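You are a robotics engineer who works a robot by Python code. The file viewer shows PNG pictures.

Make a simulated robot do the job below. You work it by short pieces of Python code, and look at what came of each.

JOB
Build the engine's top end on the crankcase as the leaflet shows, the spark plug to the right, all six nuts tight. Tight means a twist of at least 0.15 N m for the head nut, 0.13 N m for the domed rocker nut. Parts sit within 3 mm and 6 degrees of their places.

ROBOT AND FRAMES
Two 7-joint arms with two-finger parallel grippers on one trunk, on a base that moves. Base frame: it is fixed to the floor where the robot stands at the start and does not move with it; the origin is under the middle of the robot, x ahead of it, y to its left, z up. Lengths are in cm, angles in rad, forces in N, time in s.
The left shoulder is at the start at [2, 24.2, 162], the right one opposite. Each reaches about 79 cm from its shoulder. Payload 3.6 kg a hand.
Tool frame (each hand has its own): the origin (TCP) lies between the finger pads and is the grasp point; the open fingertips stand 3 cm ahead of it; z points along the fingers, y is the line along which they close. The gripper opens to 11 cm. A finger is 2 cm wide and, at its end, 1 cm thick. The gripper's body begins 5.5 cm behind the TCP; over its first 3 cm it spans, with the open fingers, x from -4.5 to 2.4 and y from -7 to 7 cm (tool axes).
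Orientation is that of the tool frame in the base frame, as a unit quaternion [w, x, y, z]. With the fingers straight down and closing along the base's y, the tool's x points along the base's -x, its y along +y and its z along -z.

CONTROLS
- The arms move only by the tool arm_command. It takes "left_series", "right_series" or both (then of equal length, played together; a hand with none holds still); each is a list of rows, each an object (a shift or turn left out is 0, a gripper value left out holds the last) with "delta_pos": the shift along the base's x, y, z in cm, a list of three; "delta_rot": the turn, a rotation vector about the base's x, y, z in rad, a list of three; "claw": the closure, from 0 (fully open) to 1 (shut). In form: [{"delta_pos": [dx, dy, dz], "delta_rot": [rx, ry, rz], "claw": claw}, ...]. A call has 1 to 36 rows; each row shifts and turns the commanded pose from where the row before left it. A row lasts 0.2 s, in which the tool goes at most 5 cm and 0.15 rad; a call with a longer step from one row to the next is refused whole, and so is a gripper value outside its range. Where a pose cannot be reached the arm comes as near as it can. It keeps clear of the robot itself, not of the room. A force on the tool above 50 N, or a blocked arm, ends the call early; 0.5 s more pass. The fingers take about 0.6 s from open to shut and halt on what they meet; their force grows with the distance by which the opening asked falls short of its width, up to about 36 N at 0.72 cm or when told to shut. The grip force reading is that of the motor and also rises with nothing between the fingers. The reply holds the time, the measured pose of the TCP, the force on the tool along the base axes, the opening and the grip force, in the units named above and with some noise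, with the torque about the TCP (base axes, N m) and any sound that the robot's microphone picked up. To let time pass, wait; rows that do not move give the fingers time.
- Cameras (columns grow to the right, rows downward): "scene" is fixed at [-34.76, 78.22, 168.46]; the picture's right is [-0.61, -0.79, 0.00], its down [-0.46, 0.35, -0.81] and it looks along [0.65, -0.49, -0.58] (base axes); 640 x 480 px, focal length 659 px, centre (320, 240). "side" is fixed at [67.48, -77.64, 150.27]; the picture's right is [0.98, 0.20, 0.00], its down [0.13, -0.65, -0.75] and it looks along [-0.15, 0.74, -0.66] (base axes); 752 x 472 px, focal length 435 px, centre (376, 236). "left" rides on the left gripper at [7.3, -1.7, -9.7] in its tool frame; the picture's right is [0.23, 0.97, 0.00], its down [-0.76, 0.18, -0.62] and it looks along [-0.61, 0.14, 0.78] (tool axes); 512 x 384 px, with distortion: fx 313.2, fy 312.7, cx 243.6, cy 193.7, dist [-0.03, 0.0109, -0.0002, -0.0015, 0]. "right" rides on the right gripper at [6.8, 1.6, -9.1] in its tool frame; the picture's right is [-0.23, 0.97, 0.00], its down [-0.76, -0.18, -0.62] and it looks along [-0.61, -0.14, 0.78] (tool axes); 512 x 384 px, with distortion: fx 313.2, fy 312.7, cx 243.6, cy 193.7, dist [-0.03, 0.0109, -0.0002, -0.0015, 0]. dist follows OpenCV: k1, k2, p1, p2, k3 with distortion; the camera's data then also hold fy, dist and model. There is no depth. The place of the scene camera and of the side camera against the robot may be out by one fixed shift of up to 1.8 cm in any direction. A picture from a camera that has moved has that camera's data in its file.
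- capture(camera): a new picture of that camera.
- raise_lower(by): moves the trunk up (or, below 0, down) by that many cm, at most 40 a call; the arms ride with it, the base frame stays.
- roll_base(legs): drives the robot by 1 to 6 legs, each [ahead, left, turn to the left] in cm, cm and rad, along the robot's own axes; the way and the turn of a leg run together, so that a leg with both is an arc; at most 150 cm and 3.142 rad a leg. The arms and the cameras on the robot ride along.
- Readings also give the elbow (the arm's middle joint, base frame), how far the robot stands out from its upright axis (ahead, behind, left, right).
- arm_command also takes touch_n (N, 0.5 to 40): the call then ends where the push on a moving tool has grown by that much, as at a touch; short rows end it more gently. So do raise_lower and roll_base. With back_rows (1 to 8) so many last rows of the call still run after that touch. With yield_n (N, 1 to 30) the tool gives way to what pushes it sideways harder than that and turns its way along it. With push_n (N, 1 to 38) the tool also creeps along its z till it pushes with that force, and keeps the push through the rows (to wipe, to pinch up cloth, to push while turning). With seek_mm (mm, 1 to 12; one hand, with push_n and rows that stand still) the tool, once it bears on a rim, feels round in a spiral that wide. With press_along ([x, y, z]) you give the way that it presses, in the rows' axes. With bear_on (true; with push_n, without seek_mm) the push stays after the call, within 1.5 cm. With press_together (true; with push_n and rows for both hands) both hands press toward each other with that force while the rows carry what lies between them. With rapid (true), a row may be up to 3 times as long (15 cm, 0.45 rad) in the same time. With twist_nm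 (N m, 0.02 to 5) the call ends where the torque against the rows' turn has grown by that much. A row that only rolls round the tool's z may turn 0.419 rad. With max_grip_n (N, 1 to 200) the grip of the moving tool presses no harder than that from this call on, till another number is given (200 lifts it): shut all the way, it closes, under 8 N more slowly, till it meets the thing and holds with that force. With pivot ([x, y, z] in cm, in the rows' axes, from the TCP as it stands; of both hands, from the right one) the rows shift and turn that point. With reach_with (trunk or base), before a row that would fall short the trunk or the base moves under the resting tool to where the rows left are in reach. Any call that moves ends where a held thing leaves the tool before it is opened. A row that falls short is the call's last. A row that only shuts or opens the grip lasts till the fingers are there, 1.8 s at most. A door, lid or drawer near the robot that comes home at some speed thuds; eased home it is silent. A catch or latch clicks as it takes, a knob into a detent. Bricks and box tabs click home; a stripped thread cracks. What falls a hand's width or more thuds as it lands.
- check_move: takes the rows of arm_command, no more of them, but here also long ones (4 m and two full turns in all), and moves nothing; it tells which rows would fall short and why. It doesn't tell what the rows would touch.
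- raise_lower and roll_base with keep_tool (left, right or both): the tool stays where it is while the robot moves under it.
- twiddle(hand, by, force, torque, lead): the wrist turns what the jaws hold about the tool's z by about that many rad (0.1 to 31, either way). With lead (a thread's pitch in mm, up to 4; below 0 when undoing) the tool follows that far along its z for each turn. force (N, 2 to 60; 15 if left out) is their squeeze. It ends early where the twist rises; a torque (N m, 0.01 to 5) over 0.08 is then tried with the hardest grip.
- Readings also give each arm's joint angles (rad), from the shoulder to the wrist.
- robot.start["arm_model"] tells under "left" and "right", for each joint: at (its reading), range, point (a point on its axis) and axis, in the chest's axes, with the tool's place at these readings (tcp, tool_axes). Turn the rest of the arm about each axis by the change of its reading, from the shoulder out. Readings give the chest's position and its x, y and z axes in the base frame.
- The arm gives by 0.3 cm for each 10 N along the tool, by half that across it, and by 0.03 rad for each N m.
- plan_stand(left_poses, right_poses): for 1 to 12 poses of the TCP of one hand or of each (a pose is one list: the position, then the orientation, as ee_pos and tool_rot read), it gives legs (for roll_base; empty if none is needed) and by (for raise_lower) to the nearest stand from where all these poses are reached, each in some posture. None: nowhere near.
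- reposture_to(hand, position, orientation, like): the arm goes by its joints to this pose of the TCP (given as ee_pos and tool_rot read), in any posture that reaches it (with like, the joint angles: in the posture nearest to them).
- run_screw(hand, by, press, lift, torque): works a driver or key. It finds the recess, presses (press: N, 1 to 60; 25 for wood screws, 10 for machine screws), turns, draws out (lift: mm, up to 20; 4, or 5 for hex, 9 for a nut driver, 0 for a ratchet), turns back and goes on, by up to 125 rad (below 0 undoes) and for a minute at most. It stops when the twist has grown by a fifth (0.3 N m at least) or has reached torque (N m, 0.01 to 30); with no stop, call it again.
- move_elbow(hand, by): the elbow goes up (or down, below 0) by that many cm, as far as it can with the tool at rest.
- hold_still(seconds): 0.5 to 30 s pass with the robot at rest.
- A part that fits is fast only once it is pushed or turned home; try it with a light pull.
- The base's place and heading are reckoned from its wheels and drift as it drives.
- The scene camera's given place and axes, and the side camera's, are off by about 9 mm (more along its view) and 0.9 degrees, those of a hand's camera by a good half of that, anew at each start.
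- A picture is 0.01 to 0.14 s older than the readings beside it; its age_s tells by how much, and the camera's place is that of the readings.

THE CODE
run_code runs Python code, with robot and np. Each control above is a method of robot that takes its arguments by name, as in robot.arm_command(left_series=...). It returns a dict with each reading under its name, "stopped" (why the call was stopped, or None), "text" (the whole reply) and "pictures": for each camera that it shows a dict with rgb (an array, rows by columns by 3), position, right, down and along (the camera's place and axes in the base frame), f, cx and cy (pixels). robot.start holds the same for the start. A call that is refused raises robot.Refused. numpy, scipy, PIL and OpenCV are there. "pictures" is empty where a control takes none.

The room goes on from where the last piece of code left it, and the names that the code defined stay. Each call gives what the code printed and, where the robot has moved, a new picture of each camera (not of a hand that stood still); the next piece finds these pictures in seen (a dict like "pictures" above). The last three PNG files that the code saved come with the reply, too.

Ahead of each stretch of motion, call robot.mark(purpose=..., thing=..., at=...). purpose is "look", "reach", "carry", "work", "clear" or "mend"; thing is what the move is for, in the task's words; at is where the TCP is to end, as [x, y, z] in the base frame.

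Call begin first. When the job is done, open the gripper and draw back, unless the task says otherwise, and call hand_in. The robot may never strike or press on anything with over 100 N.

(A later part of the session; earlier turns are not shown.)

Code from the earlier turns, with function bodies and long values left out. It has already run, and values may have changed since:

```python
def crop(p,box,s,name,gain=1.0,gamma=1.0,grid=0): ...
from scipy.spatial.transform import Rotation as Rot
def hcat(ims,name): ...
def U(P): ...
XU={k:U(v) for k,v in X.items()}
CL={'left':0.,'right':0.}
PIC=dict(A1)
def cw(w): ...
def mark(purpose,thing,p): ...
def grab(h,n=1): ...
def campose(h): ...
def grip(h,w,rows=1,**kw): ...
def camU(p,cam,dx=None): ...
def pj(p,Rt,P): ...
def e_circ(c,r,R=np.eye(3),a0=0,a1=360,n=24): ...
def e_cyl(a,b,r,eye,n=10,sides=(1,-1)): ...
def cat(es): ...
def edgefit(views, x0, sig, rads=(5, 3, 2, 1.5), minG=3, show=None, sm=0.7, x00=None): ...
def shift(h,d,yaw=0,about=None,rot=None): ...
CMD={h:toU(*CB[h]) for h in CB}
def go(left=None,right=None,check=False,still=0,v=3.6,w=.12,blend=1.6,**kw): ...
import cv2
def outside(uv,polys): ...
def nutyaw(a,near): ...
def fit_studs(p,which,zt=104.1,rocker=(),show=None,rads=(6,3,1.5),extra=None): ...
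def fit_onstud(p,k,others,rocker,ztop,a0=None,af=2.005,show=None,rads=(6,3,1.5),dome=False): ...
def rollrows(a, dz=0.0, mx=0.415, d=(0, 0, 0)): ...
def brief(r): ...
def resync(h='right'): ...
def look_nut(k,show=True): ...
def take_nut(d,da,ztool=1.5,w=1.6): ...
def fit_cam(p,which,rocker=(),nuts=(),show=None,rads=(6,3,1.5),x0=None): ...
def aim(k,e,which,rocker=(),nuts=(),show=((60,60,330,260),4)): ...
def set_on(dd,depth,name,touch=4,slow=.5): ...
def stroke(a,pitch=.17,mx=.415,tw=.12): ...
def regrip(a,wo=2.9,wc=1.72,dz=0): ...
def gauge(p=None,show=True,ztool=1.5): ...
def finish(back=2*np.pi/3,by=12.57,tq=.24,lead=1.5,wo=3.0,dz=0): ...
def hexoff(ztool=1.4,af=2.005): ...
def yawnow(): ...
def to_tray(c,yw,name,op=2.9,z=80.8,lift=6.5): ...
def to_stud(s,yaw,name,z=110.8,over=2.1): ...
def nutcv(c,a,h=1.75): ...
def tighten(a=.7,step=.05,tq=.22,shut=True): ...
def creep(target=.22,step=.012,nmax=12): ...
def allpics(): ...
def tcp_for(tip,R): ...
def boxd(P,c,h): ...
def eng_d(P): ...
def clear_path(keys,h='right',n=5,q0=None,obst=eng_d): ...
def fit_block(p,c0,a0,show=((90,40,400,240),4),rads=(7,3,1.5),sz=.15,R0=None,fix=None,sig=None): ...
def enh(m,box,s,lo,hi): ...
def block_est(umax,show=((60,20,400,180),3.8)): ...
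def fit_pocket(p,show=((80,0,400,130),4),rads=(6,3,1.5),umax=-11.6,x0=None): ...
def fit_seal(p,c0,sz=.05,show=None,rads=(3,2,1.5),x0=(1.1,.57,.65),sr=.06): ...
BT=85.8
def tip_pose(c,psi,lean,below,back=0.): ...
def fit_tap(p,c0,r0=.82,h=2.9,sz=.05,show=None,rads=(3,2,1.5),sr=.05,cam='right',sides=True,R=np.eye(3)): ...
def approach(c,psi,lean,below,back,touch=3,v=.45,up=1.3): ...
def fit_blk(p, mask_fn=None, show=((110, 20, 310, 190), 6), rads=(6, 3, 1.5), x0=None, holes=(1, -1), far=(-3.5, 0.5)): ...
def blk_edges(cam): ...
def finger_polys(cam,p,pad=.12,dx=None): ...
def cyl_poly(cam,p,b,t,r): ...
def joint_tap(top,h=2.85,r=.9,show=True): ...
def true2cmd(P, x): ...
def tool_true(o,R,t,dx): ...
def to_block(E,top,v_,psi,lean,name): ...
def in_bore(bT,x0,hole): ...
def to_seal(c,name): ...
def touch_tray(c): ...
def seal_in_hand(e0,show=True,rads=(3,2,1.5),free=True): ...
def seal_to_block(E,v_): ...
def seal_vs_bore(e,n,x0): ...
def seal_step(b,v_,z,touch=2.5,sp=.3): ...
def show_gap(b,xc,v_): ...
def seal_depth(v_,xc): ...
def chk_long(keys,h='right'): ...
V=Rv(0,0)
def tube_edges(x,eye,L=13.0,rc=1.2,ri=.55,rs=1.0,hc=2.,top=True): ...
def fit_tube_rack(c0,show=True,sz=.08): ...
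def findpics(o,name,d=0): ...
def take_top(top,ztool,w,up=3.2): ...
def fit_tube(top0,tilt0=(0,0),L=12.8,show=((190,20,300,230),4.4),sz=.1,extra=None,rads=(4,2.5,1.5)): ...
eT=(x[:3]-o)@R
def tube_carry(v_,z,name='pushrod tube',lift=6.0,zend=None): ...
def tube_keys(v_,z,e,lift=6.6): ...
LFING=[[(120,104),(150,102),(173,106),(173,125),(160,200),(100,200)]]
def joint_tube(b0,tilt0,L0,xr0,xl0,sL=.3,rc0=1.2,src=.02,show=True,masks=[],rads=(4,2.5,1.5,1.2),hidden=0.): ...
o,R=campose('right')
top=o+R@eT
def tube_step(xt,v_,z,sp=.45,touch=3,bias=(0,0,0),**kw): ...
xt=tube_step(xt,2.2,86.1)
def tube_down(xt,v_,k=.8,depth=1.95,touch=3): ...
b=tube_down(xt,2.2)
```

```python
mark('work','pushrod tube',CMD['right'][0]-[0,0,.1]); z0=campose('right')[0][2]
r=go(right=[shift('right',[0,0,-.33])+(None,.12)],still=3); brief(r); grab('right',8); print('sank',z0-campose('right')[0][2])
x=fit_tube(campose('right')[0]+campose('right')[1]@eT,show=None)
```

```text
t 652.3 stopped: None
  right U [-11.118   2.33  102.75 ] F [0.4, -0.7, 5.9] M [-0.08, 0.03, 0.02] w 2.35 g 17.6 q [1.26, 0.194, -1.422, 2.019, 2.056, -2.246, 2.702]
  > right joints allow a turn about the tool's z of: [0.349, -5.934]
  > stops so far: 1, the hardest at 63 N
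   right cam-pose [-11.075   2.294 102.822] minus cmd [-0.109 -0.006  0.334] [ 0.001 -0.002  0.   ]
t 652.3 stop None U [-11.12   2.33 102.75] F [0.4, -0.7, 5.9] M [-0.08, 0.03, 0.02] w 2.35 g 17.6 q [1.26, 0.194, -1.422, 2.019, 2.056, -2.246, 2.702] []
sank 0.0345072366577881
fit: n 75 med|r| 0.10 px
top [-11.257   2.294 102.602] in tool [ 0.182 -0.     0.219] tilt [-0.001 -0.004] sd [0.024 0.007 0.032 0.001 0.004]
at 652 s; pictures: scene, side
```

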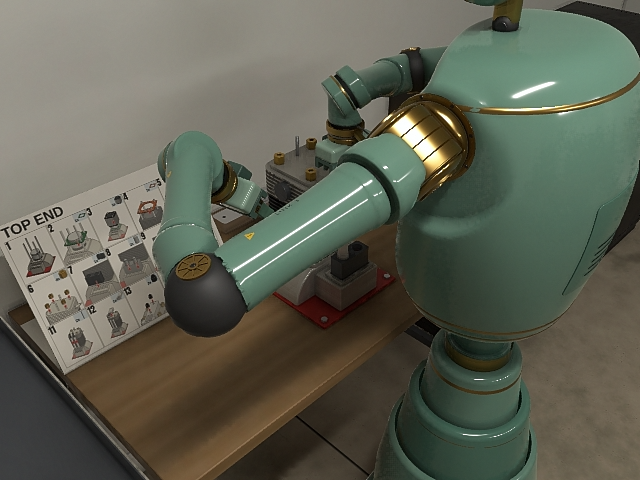

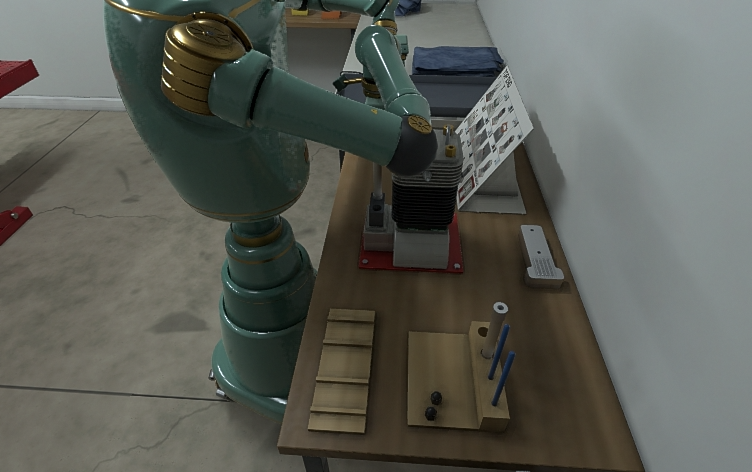

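```python
def leave_tube(target,name,op,zh,zend,open_first=3.2,zup=107.2):
    p0,R0=CMD['right']; mark('clear',name,[p0[0],p0[1],zup])
    robot.arm_command(right_series=[dict(delta_pos=[0,0,.25],claw=cw(open_first)),dict(delta_pos=[0,0,0])]); CL['right']=cw(open_first); CMD['right']=(p0+[0,0,.25],R0); p0=CMD['right'][0]
    keys=[([p0[0],p0[1],zup-1.6],R0,None,1.6),([p0[0],p0[1],zup+.3],R0,None,2.),([-11,-7,zup+.8],V,op),([-8.3,-15,zup+.3],V),([-2,-25,105],V),([7,target[1]+2,zh+2.5],V),([target[0],target[1],zh+.8],V),([target[0],target[1],zh],V,None,1.6)]
    clear_path(keys); r=go(right=keys,check=True)
    if 'every row' in r['text']:
        mark('reach',name,[target[0],target[1],zend]); r=go(right=keys,still=2,v=3.3); grab('right',12); grab('left',12); brief(r)
    return r
r=leave_tube([12.3,-37.52],'pushrod tube',3.6,97.6,93.3)
t2=fit_tube_rack([12.3,-37.55,92.93]); crop(PIC['left'],(120,0,280,220),4,'b.png',1.5,.9,10)
```

```text
[-11.    2.3 105.6] e 0.00 [ 1.34  0.19 -1.41  2.03  2.15 -2.25  2.73] el [ -4. -25. 119.] room fore/wrist/body/cam [10.8 11.3  3.1 12.8]
[-11.    2.3 107.5] e 0.00 [ 1.4   0.19 -1.39  2.03  2.21 -2.25  2.75] el [ -3. -25. 121.] room fore/wrist/body/cam [13.2 13.8  5.5 14.5]
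[-11.  -7. 108.] e 0.00 [ 1.39  0.49 -1.35  2.3   2.27 -2.25  2.71] el [ -5. -35. 121.] room fore/wrist/body/cam [15.1 15.2  7.1 15.1]
[ -8.3 -15.  107.5] e 0.00 [ 1.28  0.79 -1.23  2.37  2.27 -2.27  2.48] el [ -9. -43. 120.] room fore/wrist/body/cam [17.8 16.9  7.3 15.4]
[ -2. -25. 105.] e 0.00 [ 1.03  1.07 -0.99  2.21  2.13 -2.19  1.95] el [-16. -50. 119.] room fore/wrist/body/cam [19.7 18.8  8.9 15.6]
[  7.  -35.5 100.1] e 0.00 [ 0.86  1.09 -0.82  1.75  1.92 -2.03  1.33] el [-18. -51. 118.] room fore/wrist/body/cam [22.6 21.7 12.  17.8]
[ 12.3 -37.5  98.4] e 0.00 [ 0.92  0.95 -0.8   1.45  1.84 -2.03  1.14] el [-15. -48. 116.] room fore/wrist/body/cam [26.3 25.4 17.9 21.4]
[ 12.3 -37.5  97.6] e 0.00 [ 0.91  0.94 -0.8   1.44  1.82 -2.01  1.12] el [-15. -48. 116.] room fore/wrist/body/cam [27.6 26.8 20.5 22.5]
19 rows: every row is in reach
t 657.7 stopped: None
  right U [ 12.144 -37.658  97.55 ] F [0.9, 0.0, 0.4] M [0.02, 0.0, 0.02] w 3.56 g 0.0 q [0.939, 0.97, -0.866, 1.45, 1.831, -1.963, 1.114]
  > right joints allow a turn about the tool's z of: [1.92, -4.189]
  > stops so far: 1, the hardest at 63 N
   right cam-pose [ 12.155 -37.869  97.552] minus cmd [-0.145 -0.349 -0.048] [0.001 0.002 0.001]
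t 657.7 stop None U [ 12.14 -37.66  97.55] F [0.9, 0.0, 0.4] M [0.02, 0.0, 0.02] w 3.56 g 0.0 q [0.939, 0.97, -0.866, 1.45, 1.831, -1.963, 1.114] []
fit: n 96 med|r| 0.09 px
[ 12.196 -37.591  92.927  -0.004  -0.01    1.194   0.557   1.019] [0.043 0.009 0.079 0.002 0.01  0.008 0.007 0.012]
at 658 s; pictures: scene, right, side, a.png, b.png
```

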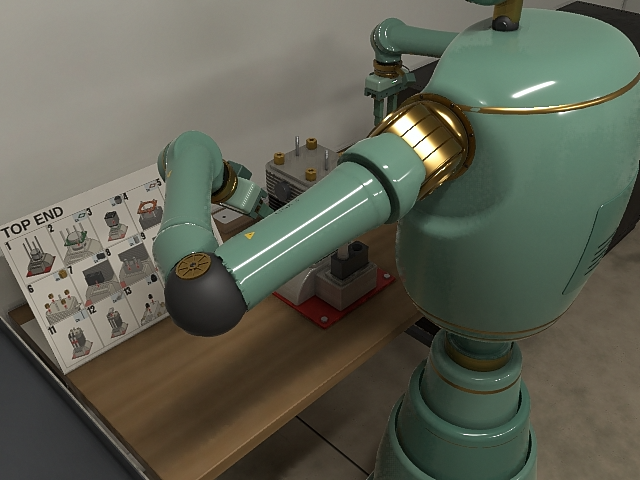

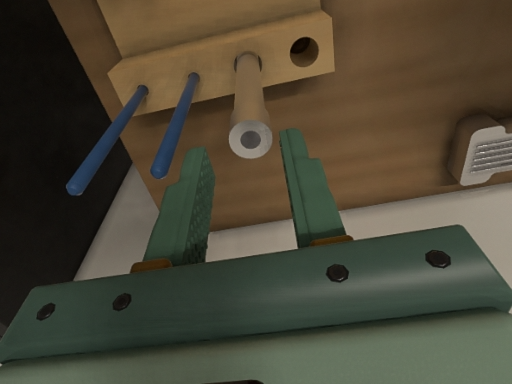

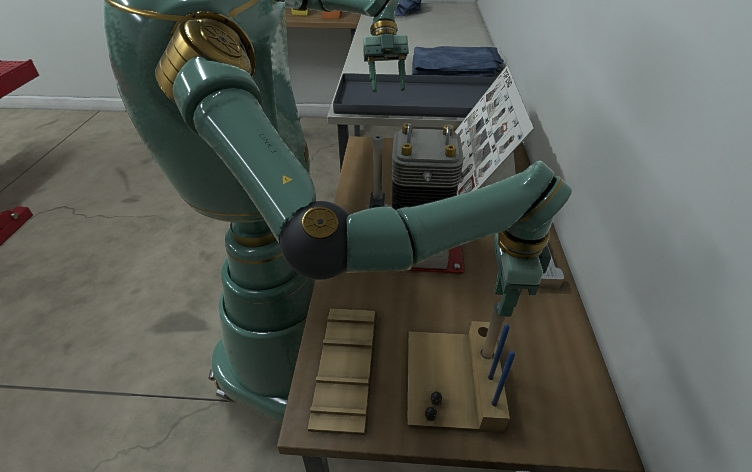

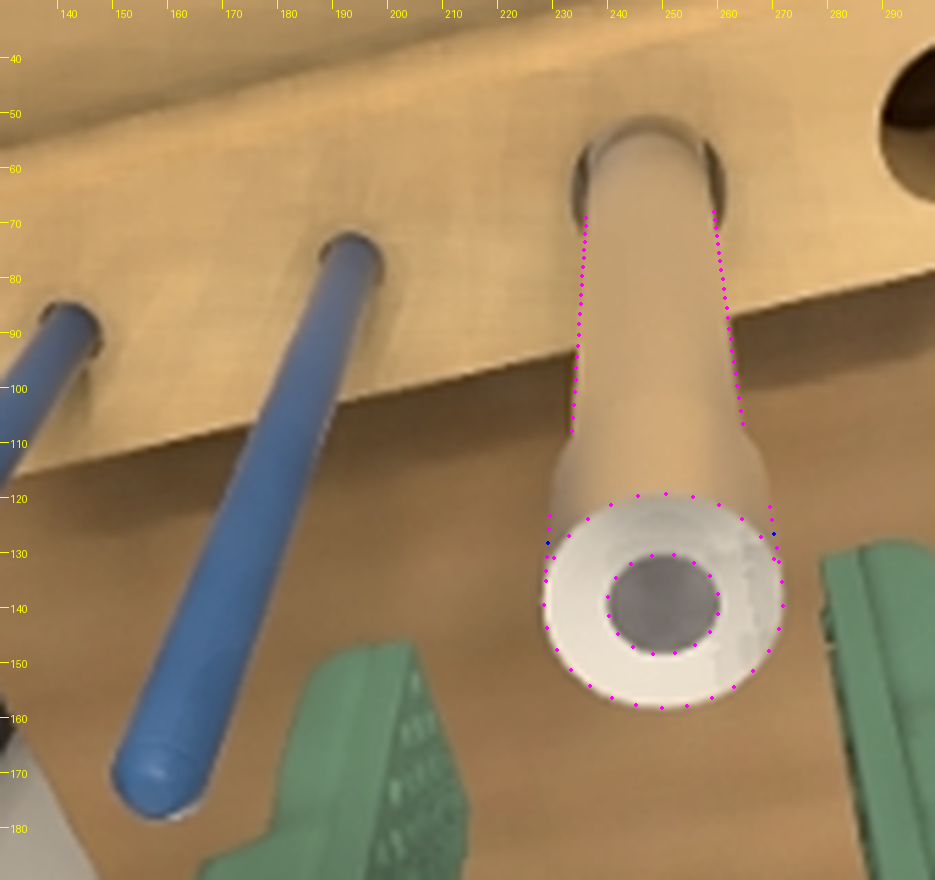

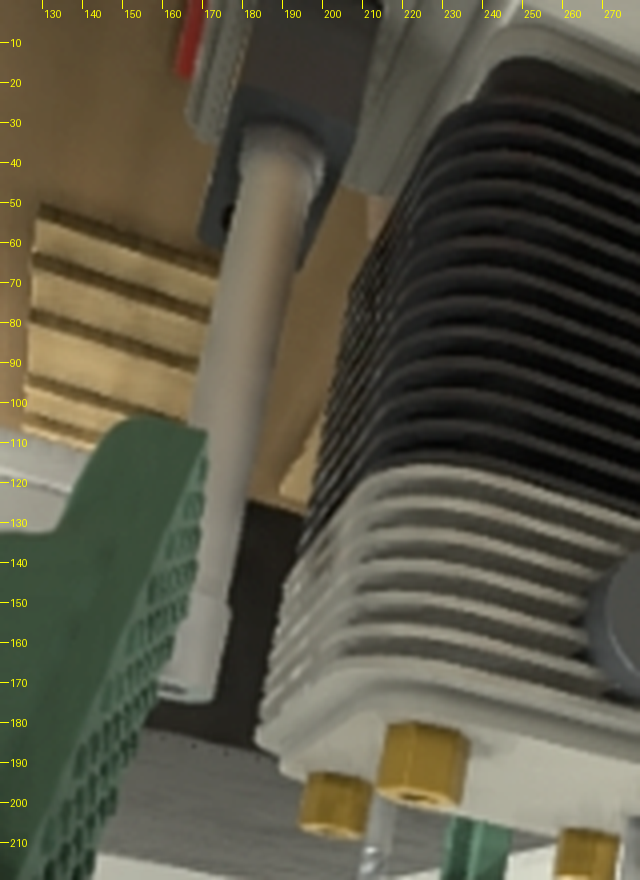

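```python
r=take_top(t2[:3]+[-.05,-.05,0],.5,2.0)
x=fit_tube(t2[:3])
```

```text
move [-0.008  0.227 -4.125]
t 659.8 stopped: None
  right U [ 12.087 -37.247  93.5  ] F [-1.1, -0.8, 0.1] M [0.0, 0.01, -0.03] w 3.56 g 0.0 q [0.873, 0.923, -0.866, 1.386, 1.724, -1.854, 1.033]
  > right joints allow a turn about the tool's z of: [1.92, -4.014]
  > stops so far: 1, the hardest at 63 N
   right cam-pose [ 12.266 -37.433  93.55 ] minus cmd [-0.026 -0.141  0.075] [ 0.    -0.     0.001]
fit: n 90 med|r| 0.09 px
top [ 12.277 -37.415  93.111] in tool [-0.011  0.018  0.439] tilt [-0.004 -0.004] sd [0.021 0.006 0.029 0.001 0.004]
at 660 s; pictures: scene, right, side, a.png
```

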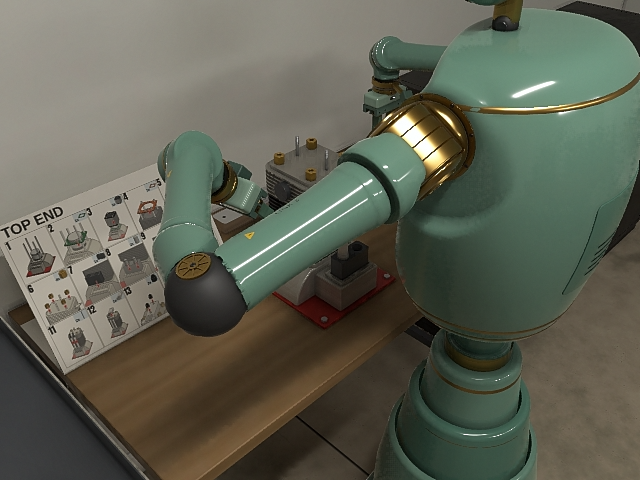

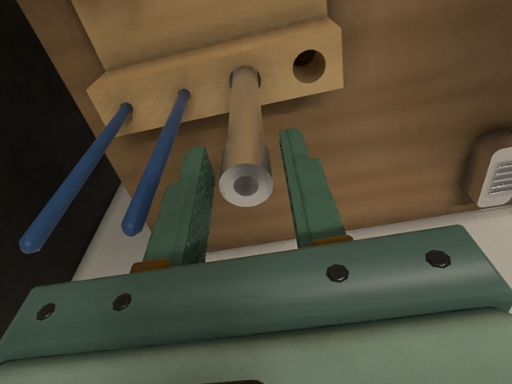

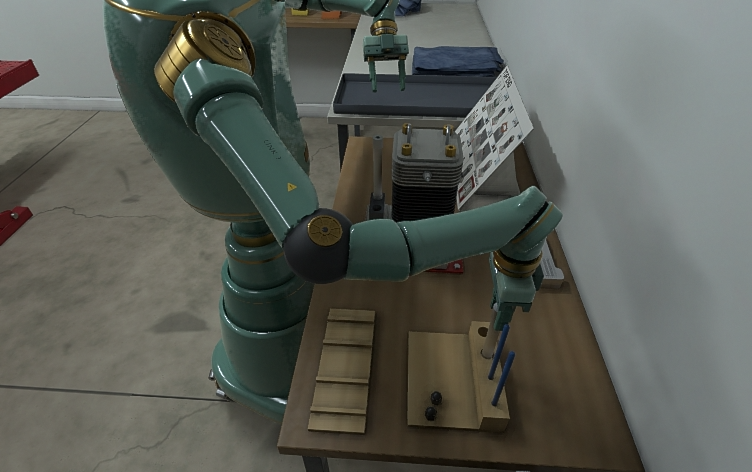

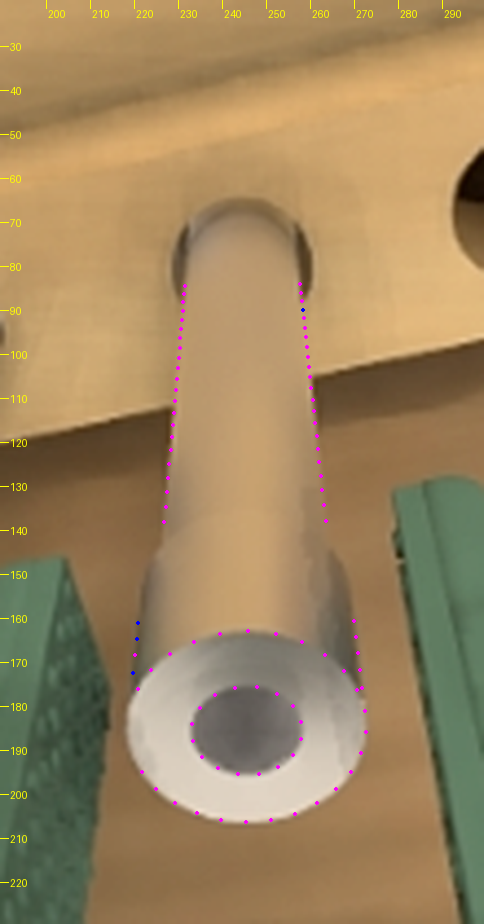

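```python
RODV=[PIC['right']]
r=grip('right',1.95,rows=2); grab('right',10)
x=fit_tube(x[:3],show=None); o,R=campose('right'); eT=(x[:3]-o)@R
keys=tube_keys(-2.2,106.4,eT); keys=keys[:-1]+[([-11.15+eT[0],-2.5,106.2],V,None,1.8),([-11.1+eT[0],-2.1,105.3],V,None,1.)]
clear_path(keys); r=go(right=keys,check=True)
if 'every row' in r['text']:
    mark('carry','pushrod tube',[-11.2,-2.2,102.9]); r=go(right=keys,still=3,v=3.); grab('right',16); grab('left',16); grab('side',8); brief(r); print(U(r['right_elbow']))
    hcat([crop(PIC['right'],(190,0,340,220),4,None,1.8,.85,10),crop(PIC['left'],(120,0,260,160),5.5,None,1.6,.9,10)],'a.png')
```

```text
t 660.6 stopped: None
  right U [ 12.065 -37.415  93.45 ] F [-0.5, -0.3, -0.1] M [0.0, 0.04, -0.05] w 2.34 g 18.4 q [0.873, 0.925, -0.866, 1.389, 1.726, -1.855, 1.035]
  > right joints allow a turn about the tool's z of: [1.92, -4.014]
  > stops so far: 1, the hardest at 63 N
   right cam-pose [ 12.174 -37.303  93.502] minus cmd [-0.118 -0.01   0.027] [ 0.002  0.001 -0.   ]
fit: n 75 med|r| 0.11 px
top [ 12.208 -37.309  93.047] in tool [-0.034 -0.007  0.455] tilt [-0.001 -0.002] sd [0.025 0.007 0.034 0.001 0.004]
[ 12.3 -37.3  96.4] e 0.00 [ 0.93  0.95 -0.87  1.43  1.8  -1.94  1.1 ] el [-15. -48. 116.] room fore/wrist/body/cam [25.8 24.9 20.1 21.5]
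[ 12.3 -37.3 100.1] e 0.00 [ 0.99  0.98 -0.88  1.47  1.89 -2.03  1.17] el [-14. -48. 118.] room fore/wrist/body/cam [27.3 26.4 20.2 22.2]
[  7.  -34.6 103.4] e 0.00 [ 1.01  1.11 -0.92  1.79  2.03 -2.08  1.41] el [-17. -51. 120.] room fore/wrist/body/cam [27.5 26.6 17.9 22. ]
[ -3.  -23.5 105.9] e 0.00 [ 1.14  1.06 -1.09  2.25  2.15 -2.17  2.01] el [-15. -50. 120.] room fore/wrist/body/cam [22.5 21.6 11.7 17.8]
[ -9.3 -15.  106.4] e 0.00 [ 1.29  0.8  -1.29  2.4   2.19 -2.2   2.46] el [ -9. -43. 120.] room fore/wrist/body/cam [18.6 17.7  7.7 15.5]
[-11.6  -8.5 106.6] e 0.00 [ 1.37  0.55 -1.39  2.35  2.19 -2.19  2.67] el [ -5. -36. 121.] room fore/wrist/body/cam [17.  16.1  6.9 15.3]
[-11.2  -2.5 106.2] e 0.00 [ 1.38  0.35 -1.42  2.18  2.17 -2.19  2.71] el [ -4. -30. 120.] room fore/wrist/body/cam [14.8 14.1  5.8 14.5]
[-11.1  -2.1 105.3] e 0.00 [ 1.35  0.34 -1.43  2.16  2.14 -2.19  2.7 ] el [ -4. -30. 119.] room fore/wrist/body/cam [13.9 13.2  4.9 13.9]
22 rows: every row is in reach
t 666.1 stopped: None
  right U [-11.239  -2.153 105.28 ] F [0.6, -0.6, -1.4] M [0.0, 0.01, -0.02] w 2.34 g 17.9 q [1.346, 0.333, -1.417, 2.173, 2.145, -2.211, 2.714]
  > right joints allow a turn about the tool's z of: [0.349, -6.109]
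  > stops so far: 1, the hardest at 63 N
   right cam-pose [-11.143  -2.126 105.328] minus cmd [-0.008 -0.026  0.028] [-0.    -0.001  0.   ]
t 666.1 stop None U [-11.24  -2.15 105.28] F [0.6, -0.6, -1.4] M [0.0, 0.01, -0.02] w 2.34 g 17.9 q [1.346, 0.333, -1.417, 2.173, 2.145, -2.211, 2.714] []
[ -3.963 -29.498 119.22 ]
at 666 s; pictures: scene, right, side, a.png
```

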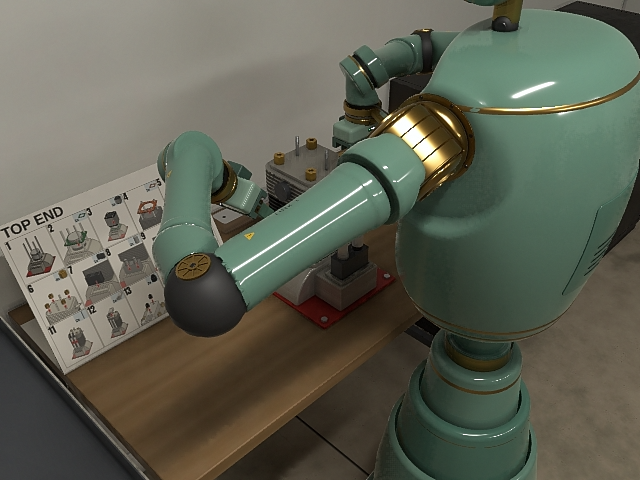

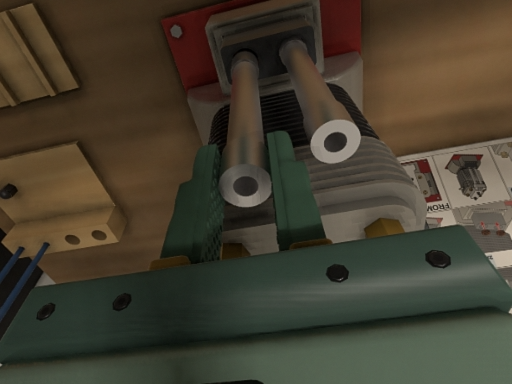

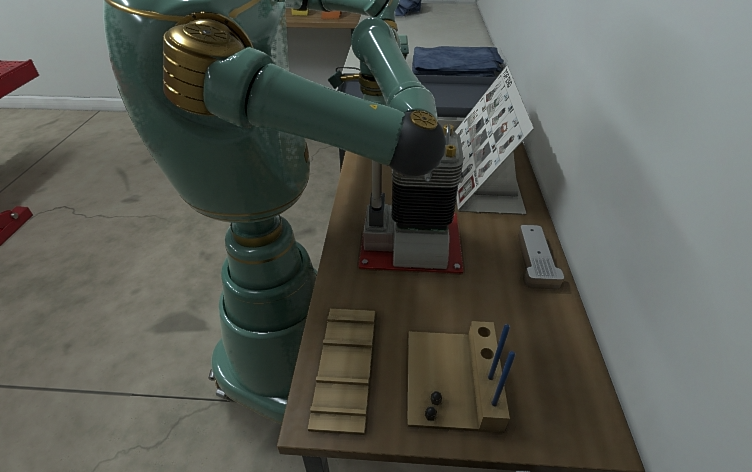

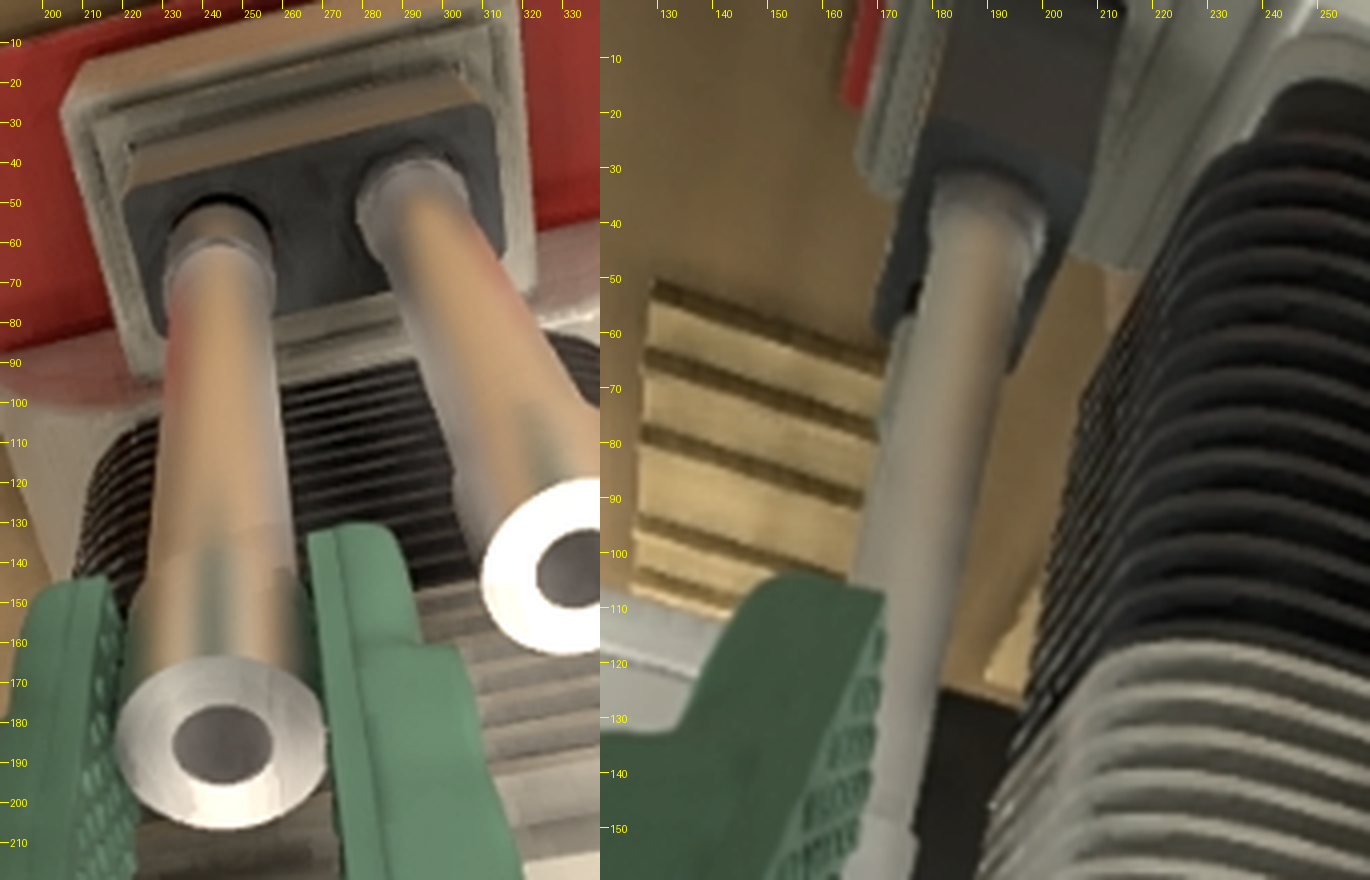

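```python
LT=17.93; TZ=84.4+LT
def tube_hull(p,Rt,b,t,r=1.42):
    a=np.linspace(0,2*np.pi,16); ring=np.c_[np.cos(a),np.sin(a),0*a]*r
    return cv2.convexHull(pj(p,Rt,np.r_[b+ring,t+ring]).astype(np.float32))[:,0]
def fit_tube2(b0,tilt0,xr0,hidden=0.,rads=(4,2.5,1.5,1.2)):
    p=PIC['right']; x0=np.r_[b0,tilt0,xr0,-11.2,2.2]; Rt0=camU(p,'right',x0[5:11]); fp=finger_polys('right',p,.03)
    def tub(x,eye):
        Q=Rot.from_rotvec([x[3],x[4],0]).as_matrix(); b=x[:3]; up=Q[:,2]; e=(eye-b)@Q; a=np.degrees(np.arctan2(e[1],e[0])); L,rc=LT,1.19
        es=([] if hidden>0 else [e_circ(b+up*.04,rc,Q,a0=a-60,a1=a+60,n=14)])+e_cyl(b+up*(.35+hidden),b+up*2.7,rc,eye,n=8)+e_cyl(b+up*7,b+up*(L-3.8),1.005,eye,n=18)
        es+=[e_circ(b+up*L,1.2,Q,n=28),e_circ(b+up*L,.556,Q,n=14),e_circ([x[11],x[12],TZ],1.2,n=24),e_circ([x[11],x[12],TZ],.556,n=12)]
        return cat(es)
    PB,TB=blk_edges('right'); mb=outside(pj(p,Rt0,PB),fp+[tube_hull(p,Rt0,b0+[0,0,hidden+.6],b0+[0,0,LT],1.35),tube_hull(p,Rt0,np.array([-11.2,2.2,85.6]),np.array([-11.2,2.2,TZ]),1.45)])&(PB[:,2]>85)
    mt=outside(pj(p,Rt0,tub(x0,Rt0[1])[0]),fp)
    def f(x):
        Rt=camU(p,'right',x[5:11]); P,T=tub(x,Rt[1]); return Rt,np.r_[PB[mb],P[mt]],np.r_[TB[mb],T[mt]]
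    x,sd=edgefit([(p,f)],x0,[.3,.3,.4,.02,.02]+[.2,.2,.2,.002,.003,.005]+[.1,.1],rads=rads,minG=.8,show=[((205,15,365,215),5)])
    print('bottom',x[:3],'tilt',x[3:5],'sd',sd[:5],'cam',x[5:11],'tube1 top',x[11:]); return x
o,R=campose('right'); top=o+R@eT
x2=fit_tube2(top-[0,0,LT+.35],(0,0),np.array([-.03,-.08,-.35,0,-.003,-.007]),rads=(6,4,2.5,1.5,1.2))
```

```text
fit: n 176 med|r| 0.08 px
bottom [-11.255  -2.244  86.73 ] tilt [-0.002 -0.001] sd [0.019 0.012 0.05  0.002 0.003] cam [-0.142 -0.029 -0.295  0.    -0.002 -0.008] tube1 top [-11.19    2.225]
at 666 s; pictures: a.png
```

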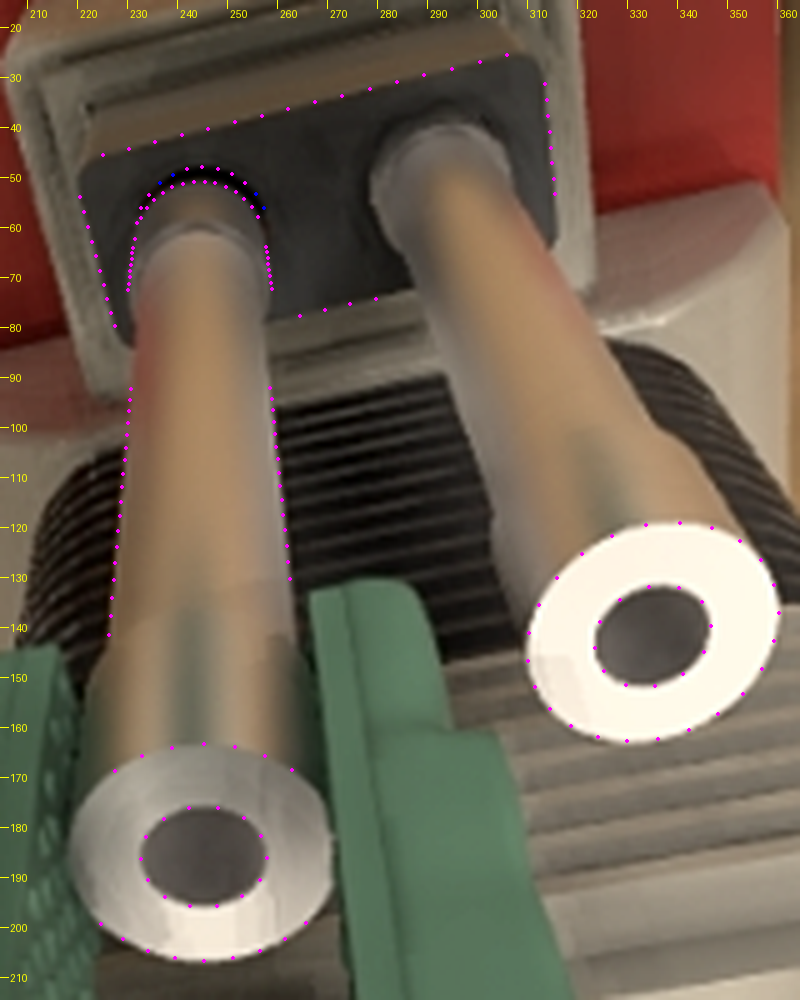

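```python
d=np.array([.04,.04,-.68]); r=go(right=[shift('right',d)+(None,.35)],touch_n=3,still=2); grab('right',16)
x2=fit_tube2(x2[:3]+d,x2[3:5],x2[5:11])
```

```text
t 667.5 stopped: None
  right U [-11.264  -2.039 104.52 ] F [0.1, -0.3, -1.3] M [-0.01, 0.03, -0.04] w 2.34 g 17.7 q [1.326, 0.333, -1.426, 2.168, 2.117, -2.206, 2.705]
  > right joints allow a turn about the tool's z of: [0.349, -6.109]
  > stops so far: 1, the hardest at 63 N
   right cam-pose [-11.29   -2.18  104.581] minus cmd [-0.196 -0.12  -0.039] [ 0.001 -0.    -0.001]
fit: n 175 med|r| 0.11 px
bottom [-11.233  -2.215  85.942] tilt [-0.001 -0.004] sd [0.02  0.012 0.049 0.002 0.003] cam [-0.022  0.065 -0.346  0.001 -0.003 -0.012] tube1 top [-11.19    2.205]
at 668 s; pictures: scene, right, side, a.png
```

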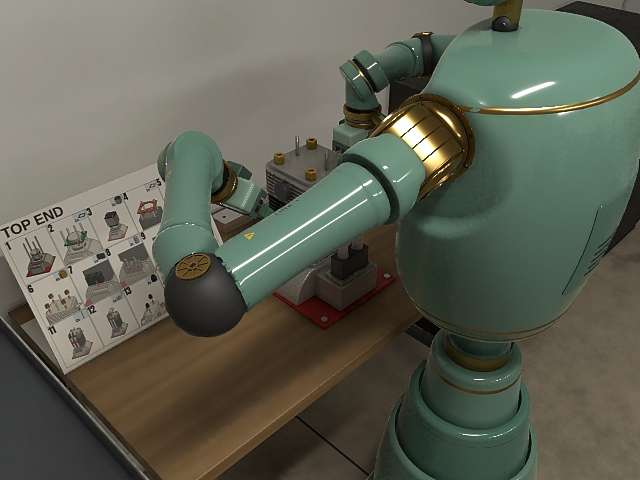

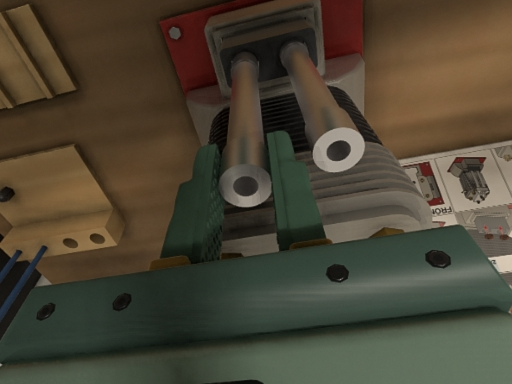

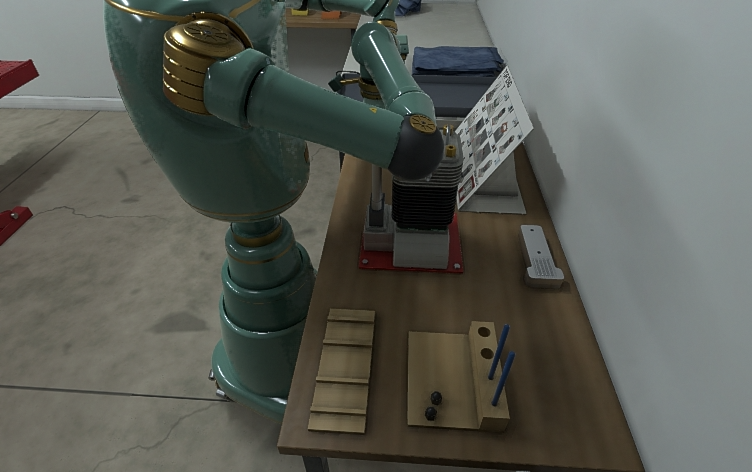

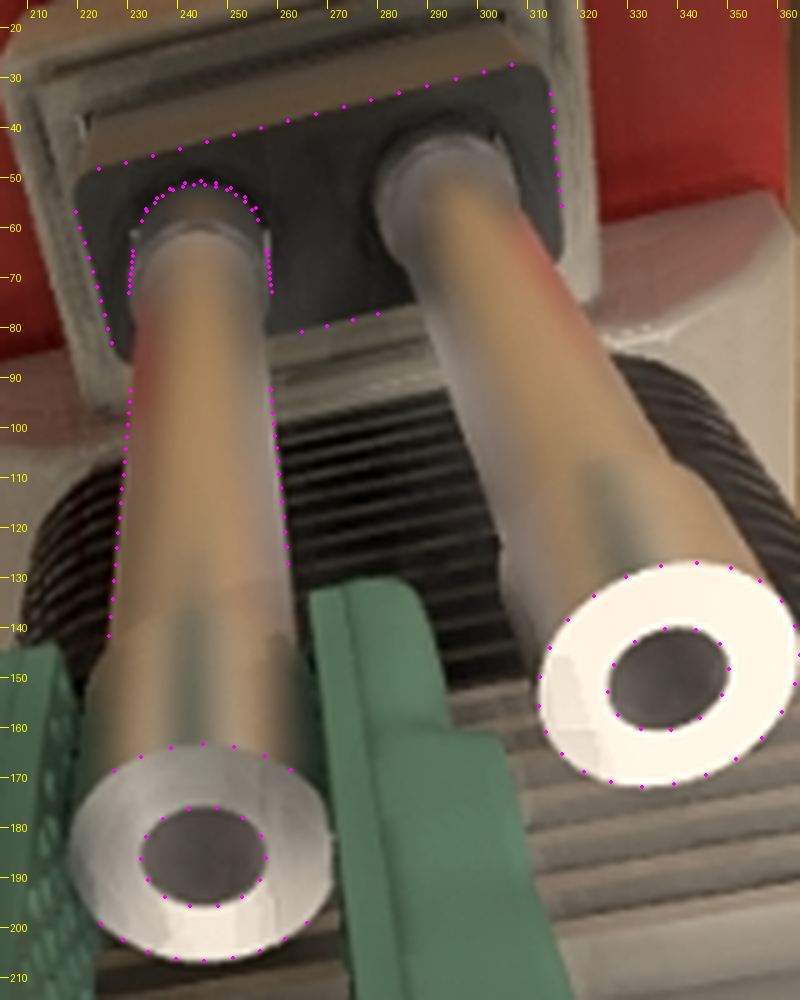

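```python
b=tube_down(x2,-2.2,k=.7,depth=1.9,touch=4)
x3=fit_tube2(b,x2[3:5],x2[5:11],hidden=max(0,BT-b[2]+.2))
```

```text
t 671.0 stopped: stopped in row 15 (right hand): the force on the tool changed by as much as was asked; the commanded pose now lies on the row's line, as far along as the tool got
  right U [-11.342  -2.018 103.08 ] F [0.0, 0.4, -1.1] M [0.01, 0.02, 0.02] w 2.34 g 18.5 q [1.272, 0.335, -1.424, 2.157, 2.07, -2.222, 2.69]
  > right joints allow a turn about the tool's z of: [0.349, -5.934]
  > stops so far: 1, the hardest at 63 N
  > stopped in row 15 (right hand): the force on the tool changed by as much as was asked; the commanded pose now lies on the row's line, as far along as the tool got
   right cam-pose [-11.214  -2.052 103.06 ] minus cmd [-0.143 -0.002  0.34 ] [-0.001  0.     0.001]
  cmd reset to [-11.071  -2.05  103.07 ]
t 671.0 stop stopped in row 15 (right hand): the force on the tool changed by as much as was asked; the commanded pose now lies on the row's line, as far along as the tool got U [-11.34  -2.02 103.08] F [0.0, 0.4, -1.1] M [0.01, 0.02, 0.02] w 2.34 g 18.5 q [1.272, 0.335, -1.424, 2.157, 2.07, -2.222, 2.69] []
bottom by dead reckoning [-11.21   -2.204  84.421]
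fit: n 160 med|r| 0.11 px
bottom [-11.424  -2.159  84.496] tilt [-0.     0.011] sd [0.064 0.018 0.047 0.002 0.004] cam [-0.022 -0.027 -0.288  0.001 -0.004 -0.011] tube1 top [-11.174   2.246]
at 671 s; pictures: scene, right, side, a.png
```

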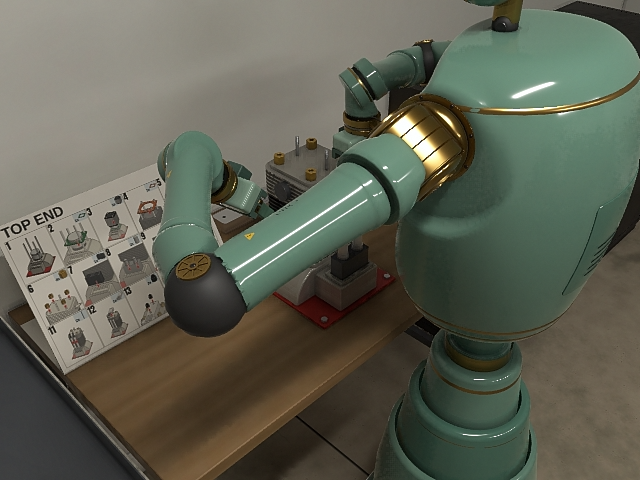

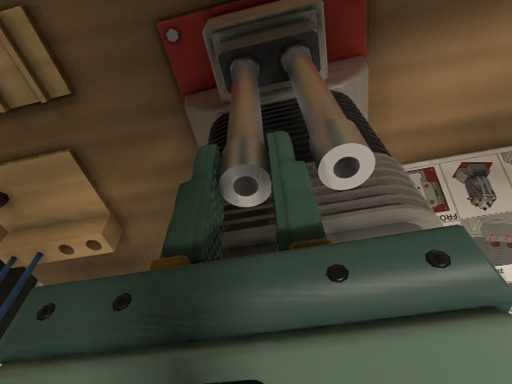

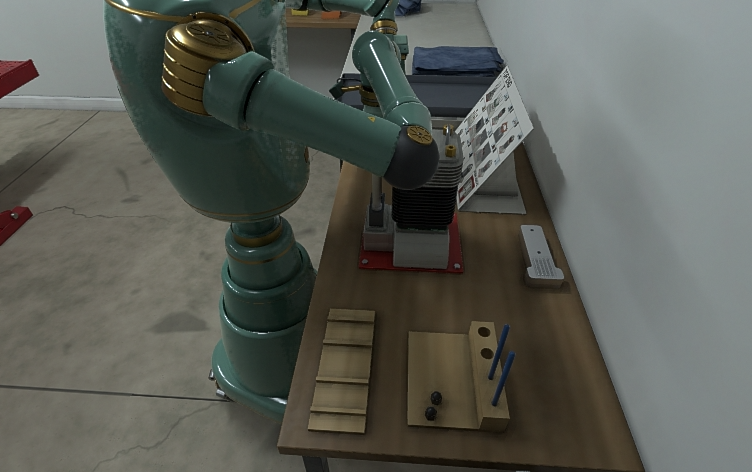

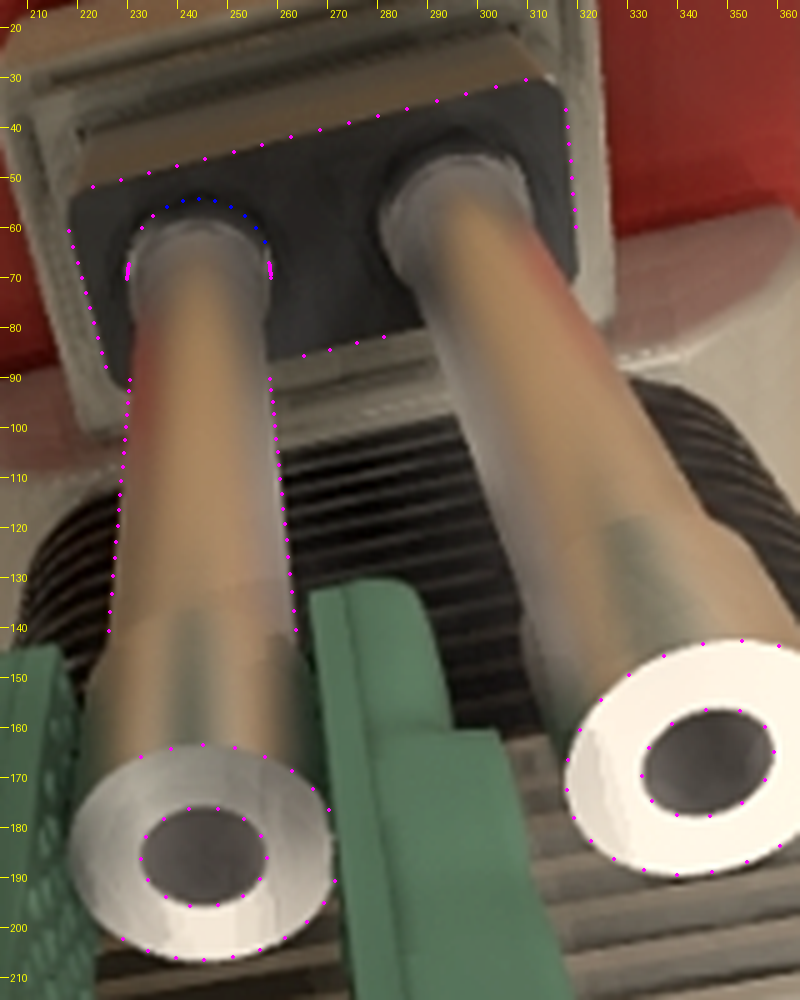

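```python
def rod_edges(x,eye,r,L,bottom=False,n=22,z0=.2):
    # x[:3]= centre of the top ball
    Q=Rot.from_rotvec([x[3],x[4],0]).as_matrix(); up=Q[:,2]; t=x[:3]
    def cap(c,sg):
        d=c-eye; D_=np.linalg.norm(d); d=d/D_; a=sg*up-d*(sg*up@d); a/=np.linalg.norm(a); Rr=np.c_[a,np.cross(d,a),d]
        return e_circ(c-d*r*r/D_,r*np.sqrt(1-(r/D_)**2),Rr,a0=-75,a1=75,n=9)
    return [cap(t,1)]+e_cyl(t-up*z0,t-up*L,r,eye,n=n)+([cap(t-up*L,-1)] if bottom else [])
p=RODV[0]; Rt=camU(p,'right')
for c in (XU['rod1'],XU['rod2']):
    x,sd=edgefit([(p,lambda x:(Rt,)+cat(rod_edges(x,Rt[1],x[5],14.)))],np.r_[c[0],c[1],94.3,0,0,.45],[.1,.1,.4,.01,.01,.1],rads=(8,5,3,2,1.5),minG=1,show=[((0,70,220,270),4)]); print(x,sd)
mark('work','pushrod tube',CMD['right'][0]-[0,0,.1]); z0=campose('right')[0][2]
r=go(right=[shift('right',[0,0,-.36])+(None,.12)],still=2); brief(r); print('sank',z0-campose('right')[0][2])
r=leave_tube([12.3,-42.45],'pushrod',2.6,99.4,95.7,open_first=3.1,zup=107.3)
crop(PIC['right'],(130,20,330,220),4,'b.png',1.4,.9,10)
```

```text
fit: n 52 med|r| 0.17 px
[ 12.299 -42.475  94.467  -0.008  -0.005   0.452] [0.077 0.064 0.093 0.007 0.009 0.006]
fit: n 53 med|r| 0.20 px
[ 12.307 -47.5    94.537  -0.014  -0.005   0.462] [0.057 0.082 0.068 0.013 0.009 0.005]
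t 672.4 stopped: None
  right U [-11.365  -2.036 103.06 ] F [0.9, -0.4, 8.9] M [-0.05, 0.03, 0.0] w 2.34 g 18.0 q [1.271, 0.337, -1.424, 2.159, 2.066, -2.22, 2.69]
  > right joints allow a turn about the tool's z of: [0.349, -5.934]
  > stops so far: 1, the hardest at 63 N
   right cam-pose [-11.234  -2.067 103.039] minus cmd [-0.163 -0.017  0.329] [-0.    -0.001  0.001]
t 672.4 stop None U [-11.36  -2.04 103.06] F [0.9, -0.4, 8.9] M [-0.05, 0.03, 0.0] w 2.34 g 18.0 q [1.271, 0.337, -1.424, 2.159, 2.066, -2.22, 2.69] []
sank 0.020968920354107468
[-11.1  -2.  105.7] e 0.00 [ 1.35  0.33 -1.41  2.16  2.16 -2.22  2.71] el [ -4. -30. 119.] room fore/wrist/body/cam [12.2 11.5  3.3 13. ]
[-11.1  -2.  107.6] e 0.00 [ 1.41  0.33 -1.4   2.17  2.22 -2.22  2.73] el [ -4. -29. 121.] room fore/wrist/body/cam [14.5 13.9  5.6 14.3]
[-11.   -7.  108.1] e 0.00 [ 1.41  0.49 -1.37  2.3   2.26 -2.22  2.7 ] el [ -4. -35. 122.] room fore/wrist/body/cam [16.2 15.5  7.2 15.2]
[ -8.3 -15.  107.6] e 0.00 [ 1.3   0.8  -1.25  2.37  2.26 -2.24  2.46] el [ -9. -43. 121.] room fore/wrist/body/cam [17.9 17.   7.4 15.5]
[ -2. -25. 105.] e 0.00 [ 1.07  1.08 -1.03  2.21  2.12 -2.16  1.93] el [-16. -50. 120.] room fore/wrist/body/cam [19.8 18.9  9.  15.7]
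[  7.  -40.4 101.9] e 0.00 [ 0.9   1.2  -0.84  1.7   1.98 -1.98  1.19] el [-19. -53. 120.] room fore/wrist/body/cam [23.4 22.5 12.9 18.7]
[ 12.3 -42.4 100.2] e 0.00 [ 0.97  1.04 -0.83  1.39  1.89 -2.01  1.02] el [-16. -50. 118.] room fore/wrist/body/cam [31.2 30.3 23.  26.7]
[ 12.3 -42.4  99.4] e 0.00 [ 0.95  1.03 -0.83  1.38  1.87 -1.98  1.  ] el [-16. -50. 118.] room fore/wrist/body/cam [32.3 31.6 25.2 27.7]
19 rows: every row is in reach
t 677.6 stopped: None
  right U [ 12.101 -42.696  99.34 ] F [0.8, 0.1, 0.6] M [-0.04, 0.0, 0.04] w 2.65 g 0.1 q [0.949, 1.052, -0.827, 1.403, 1.883, -1.977, 1.002]
  > right joints allow a turn about the tool's z of: [1.92, -4.014]
  > stops so far: 1, the hardest at 63 N
   right cam-pose [ 12.167 -42.627  99.339] minus cmd [-0.133 -0.177 -0.061] [ 0.002 -0.002  0.002]
t 677.6 stop None U [ 12.1  -42.7   99.34] F [0.8, 0.1, 0.6] M [-0.04, 0.0, 0.04] w 2.65 g 0.1 q [0.949, 1.052, -0.827, 1.403, 1.883, -1.977, 1.002] []
at 678 s; pictures: scene, right, side, a.png, b.png
```

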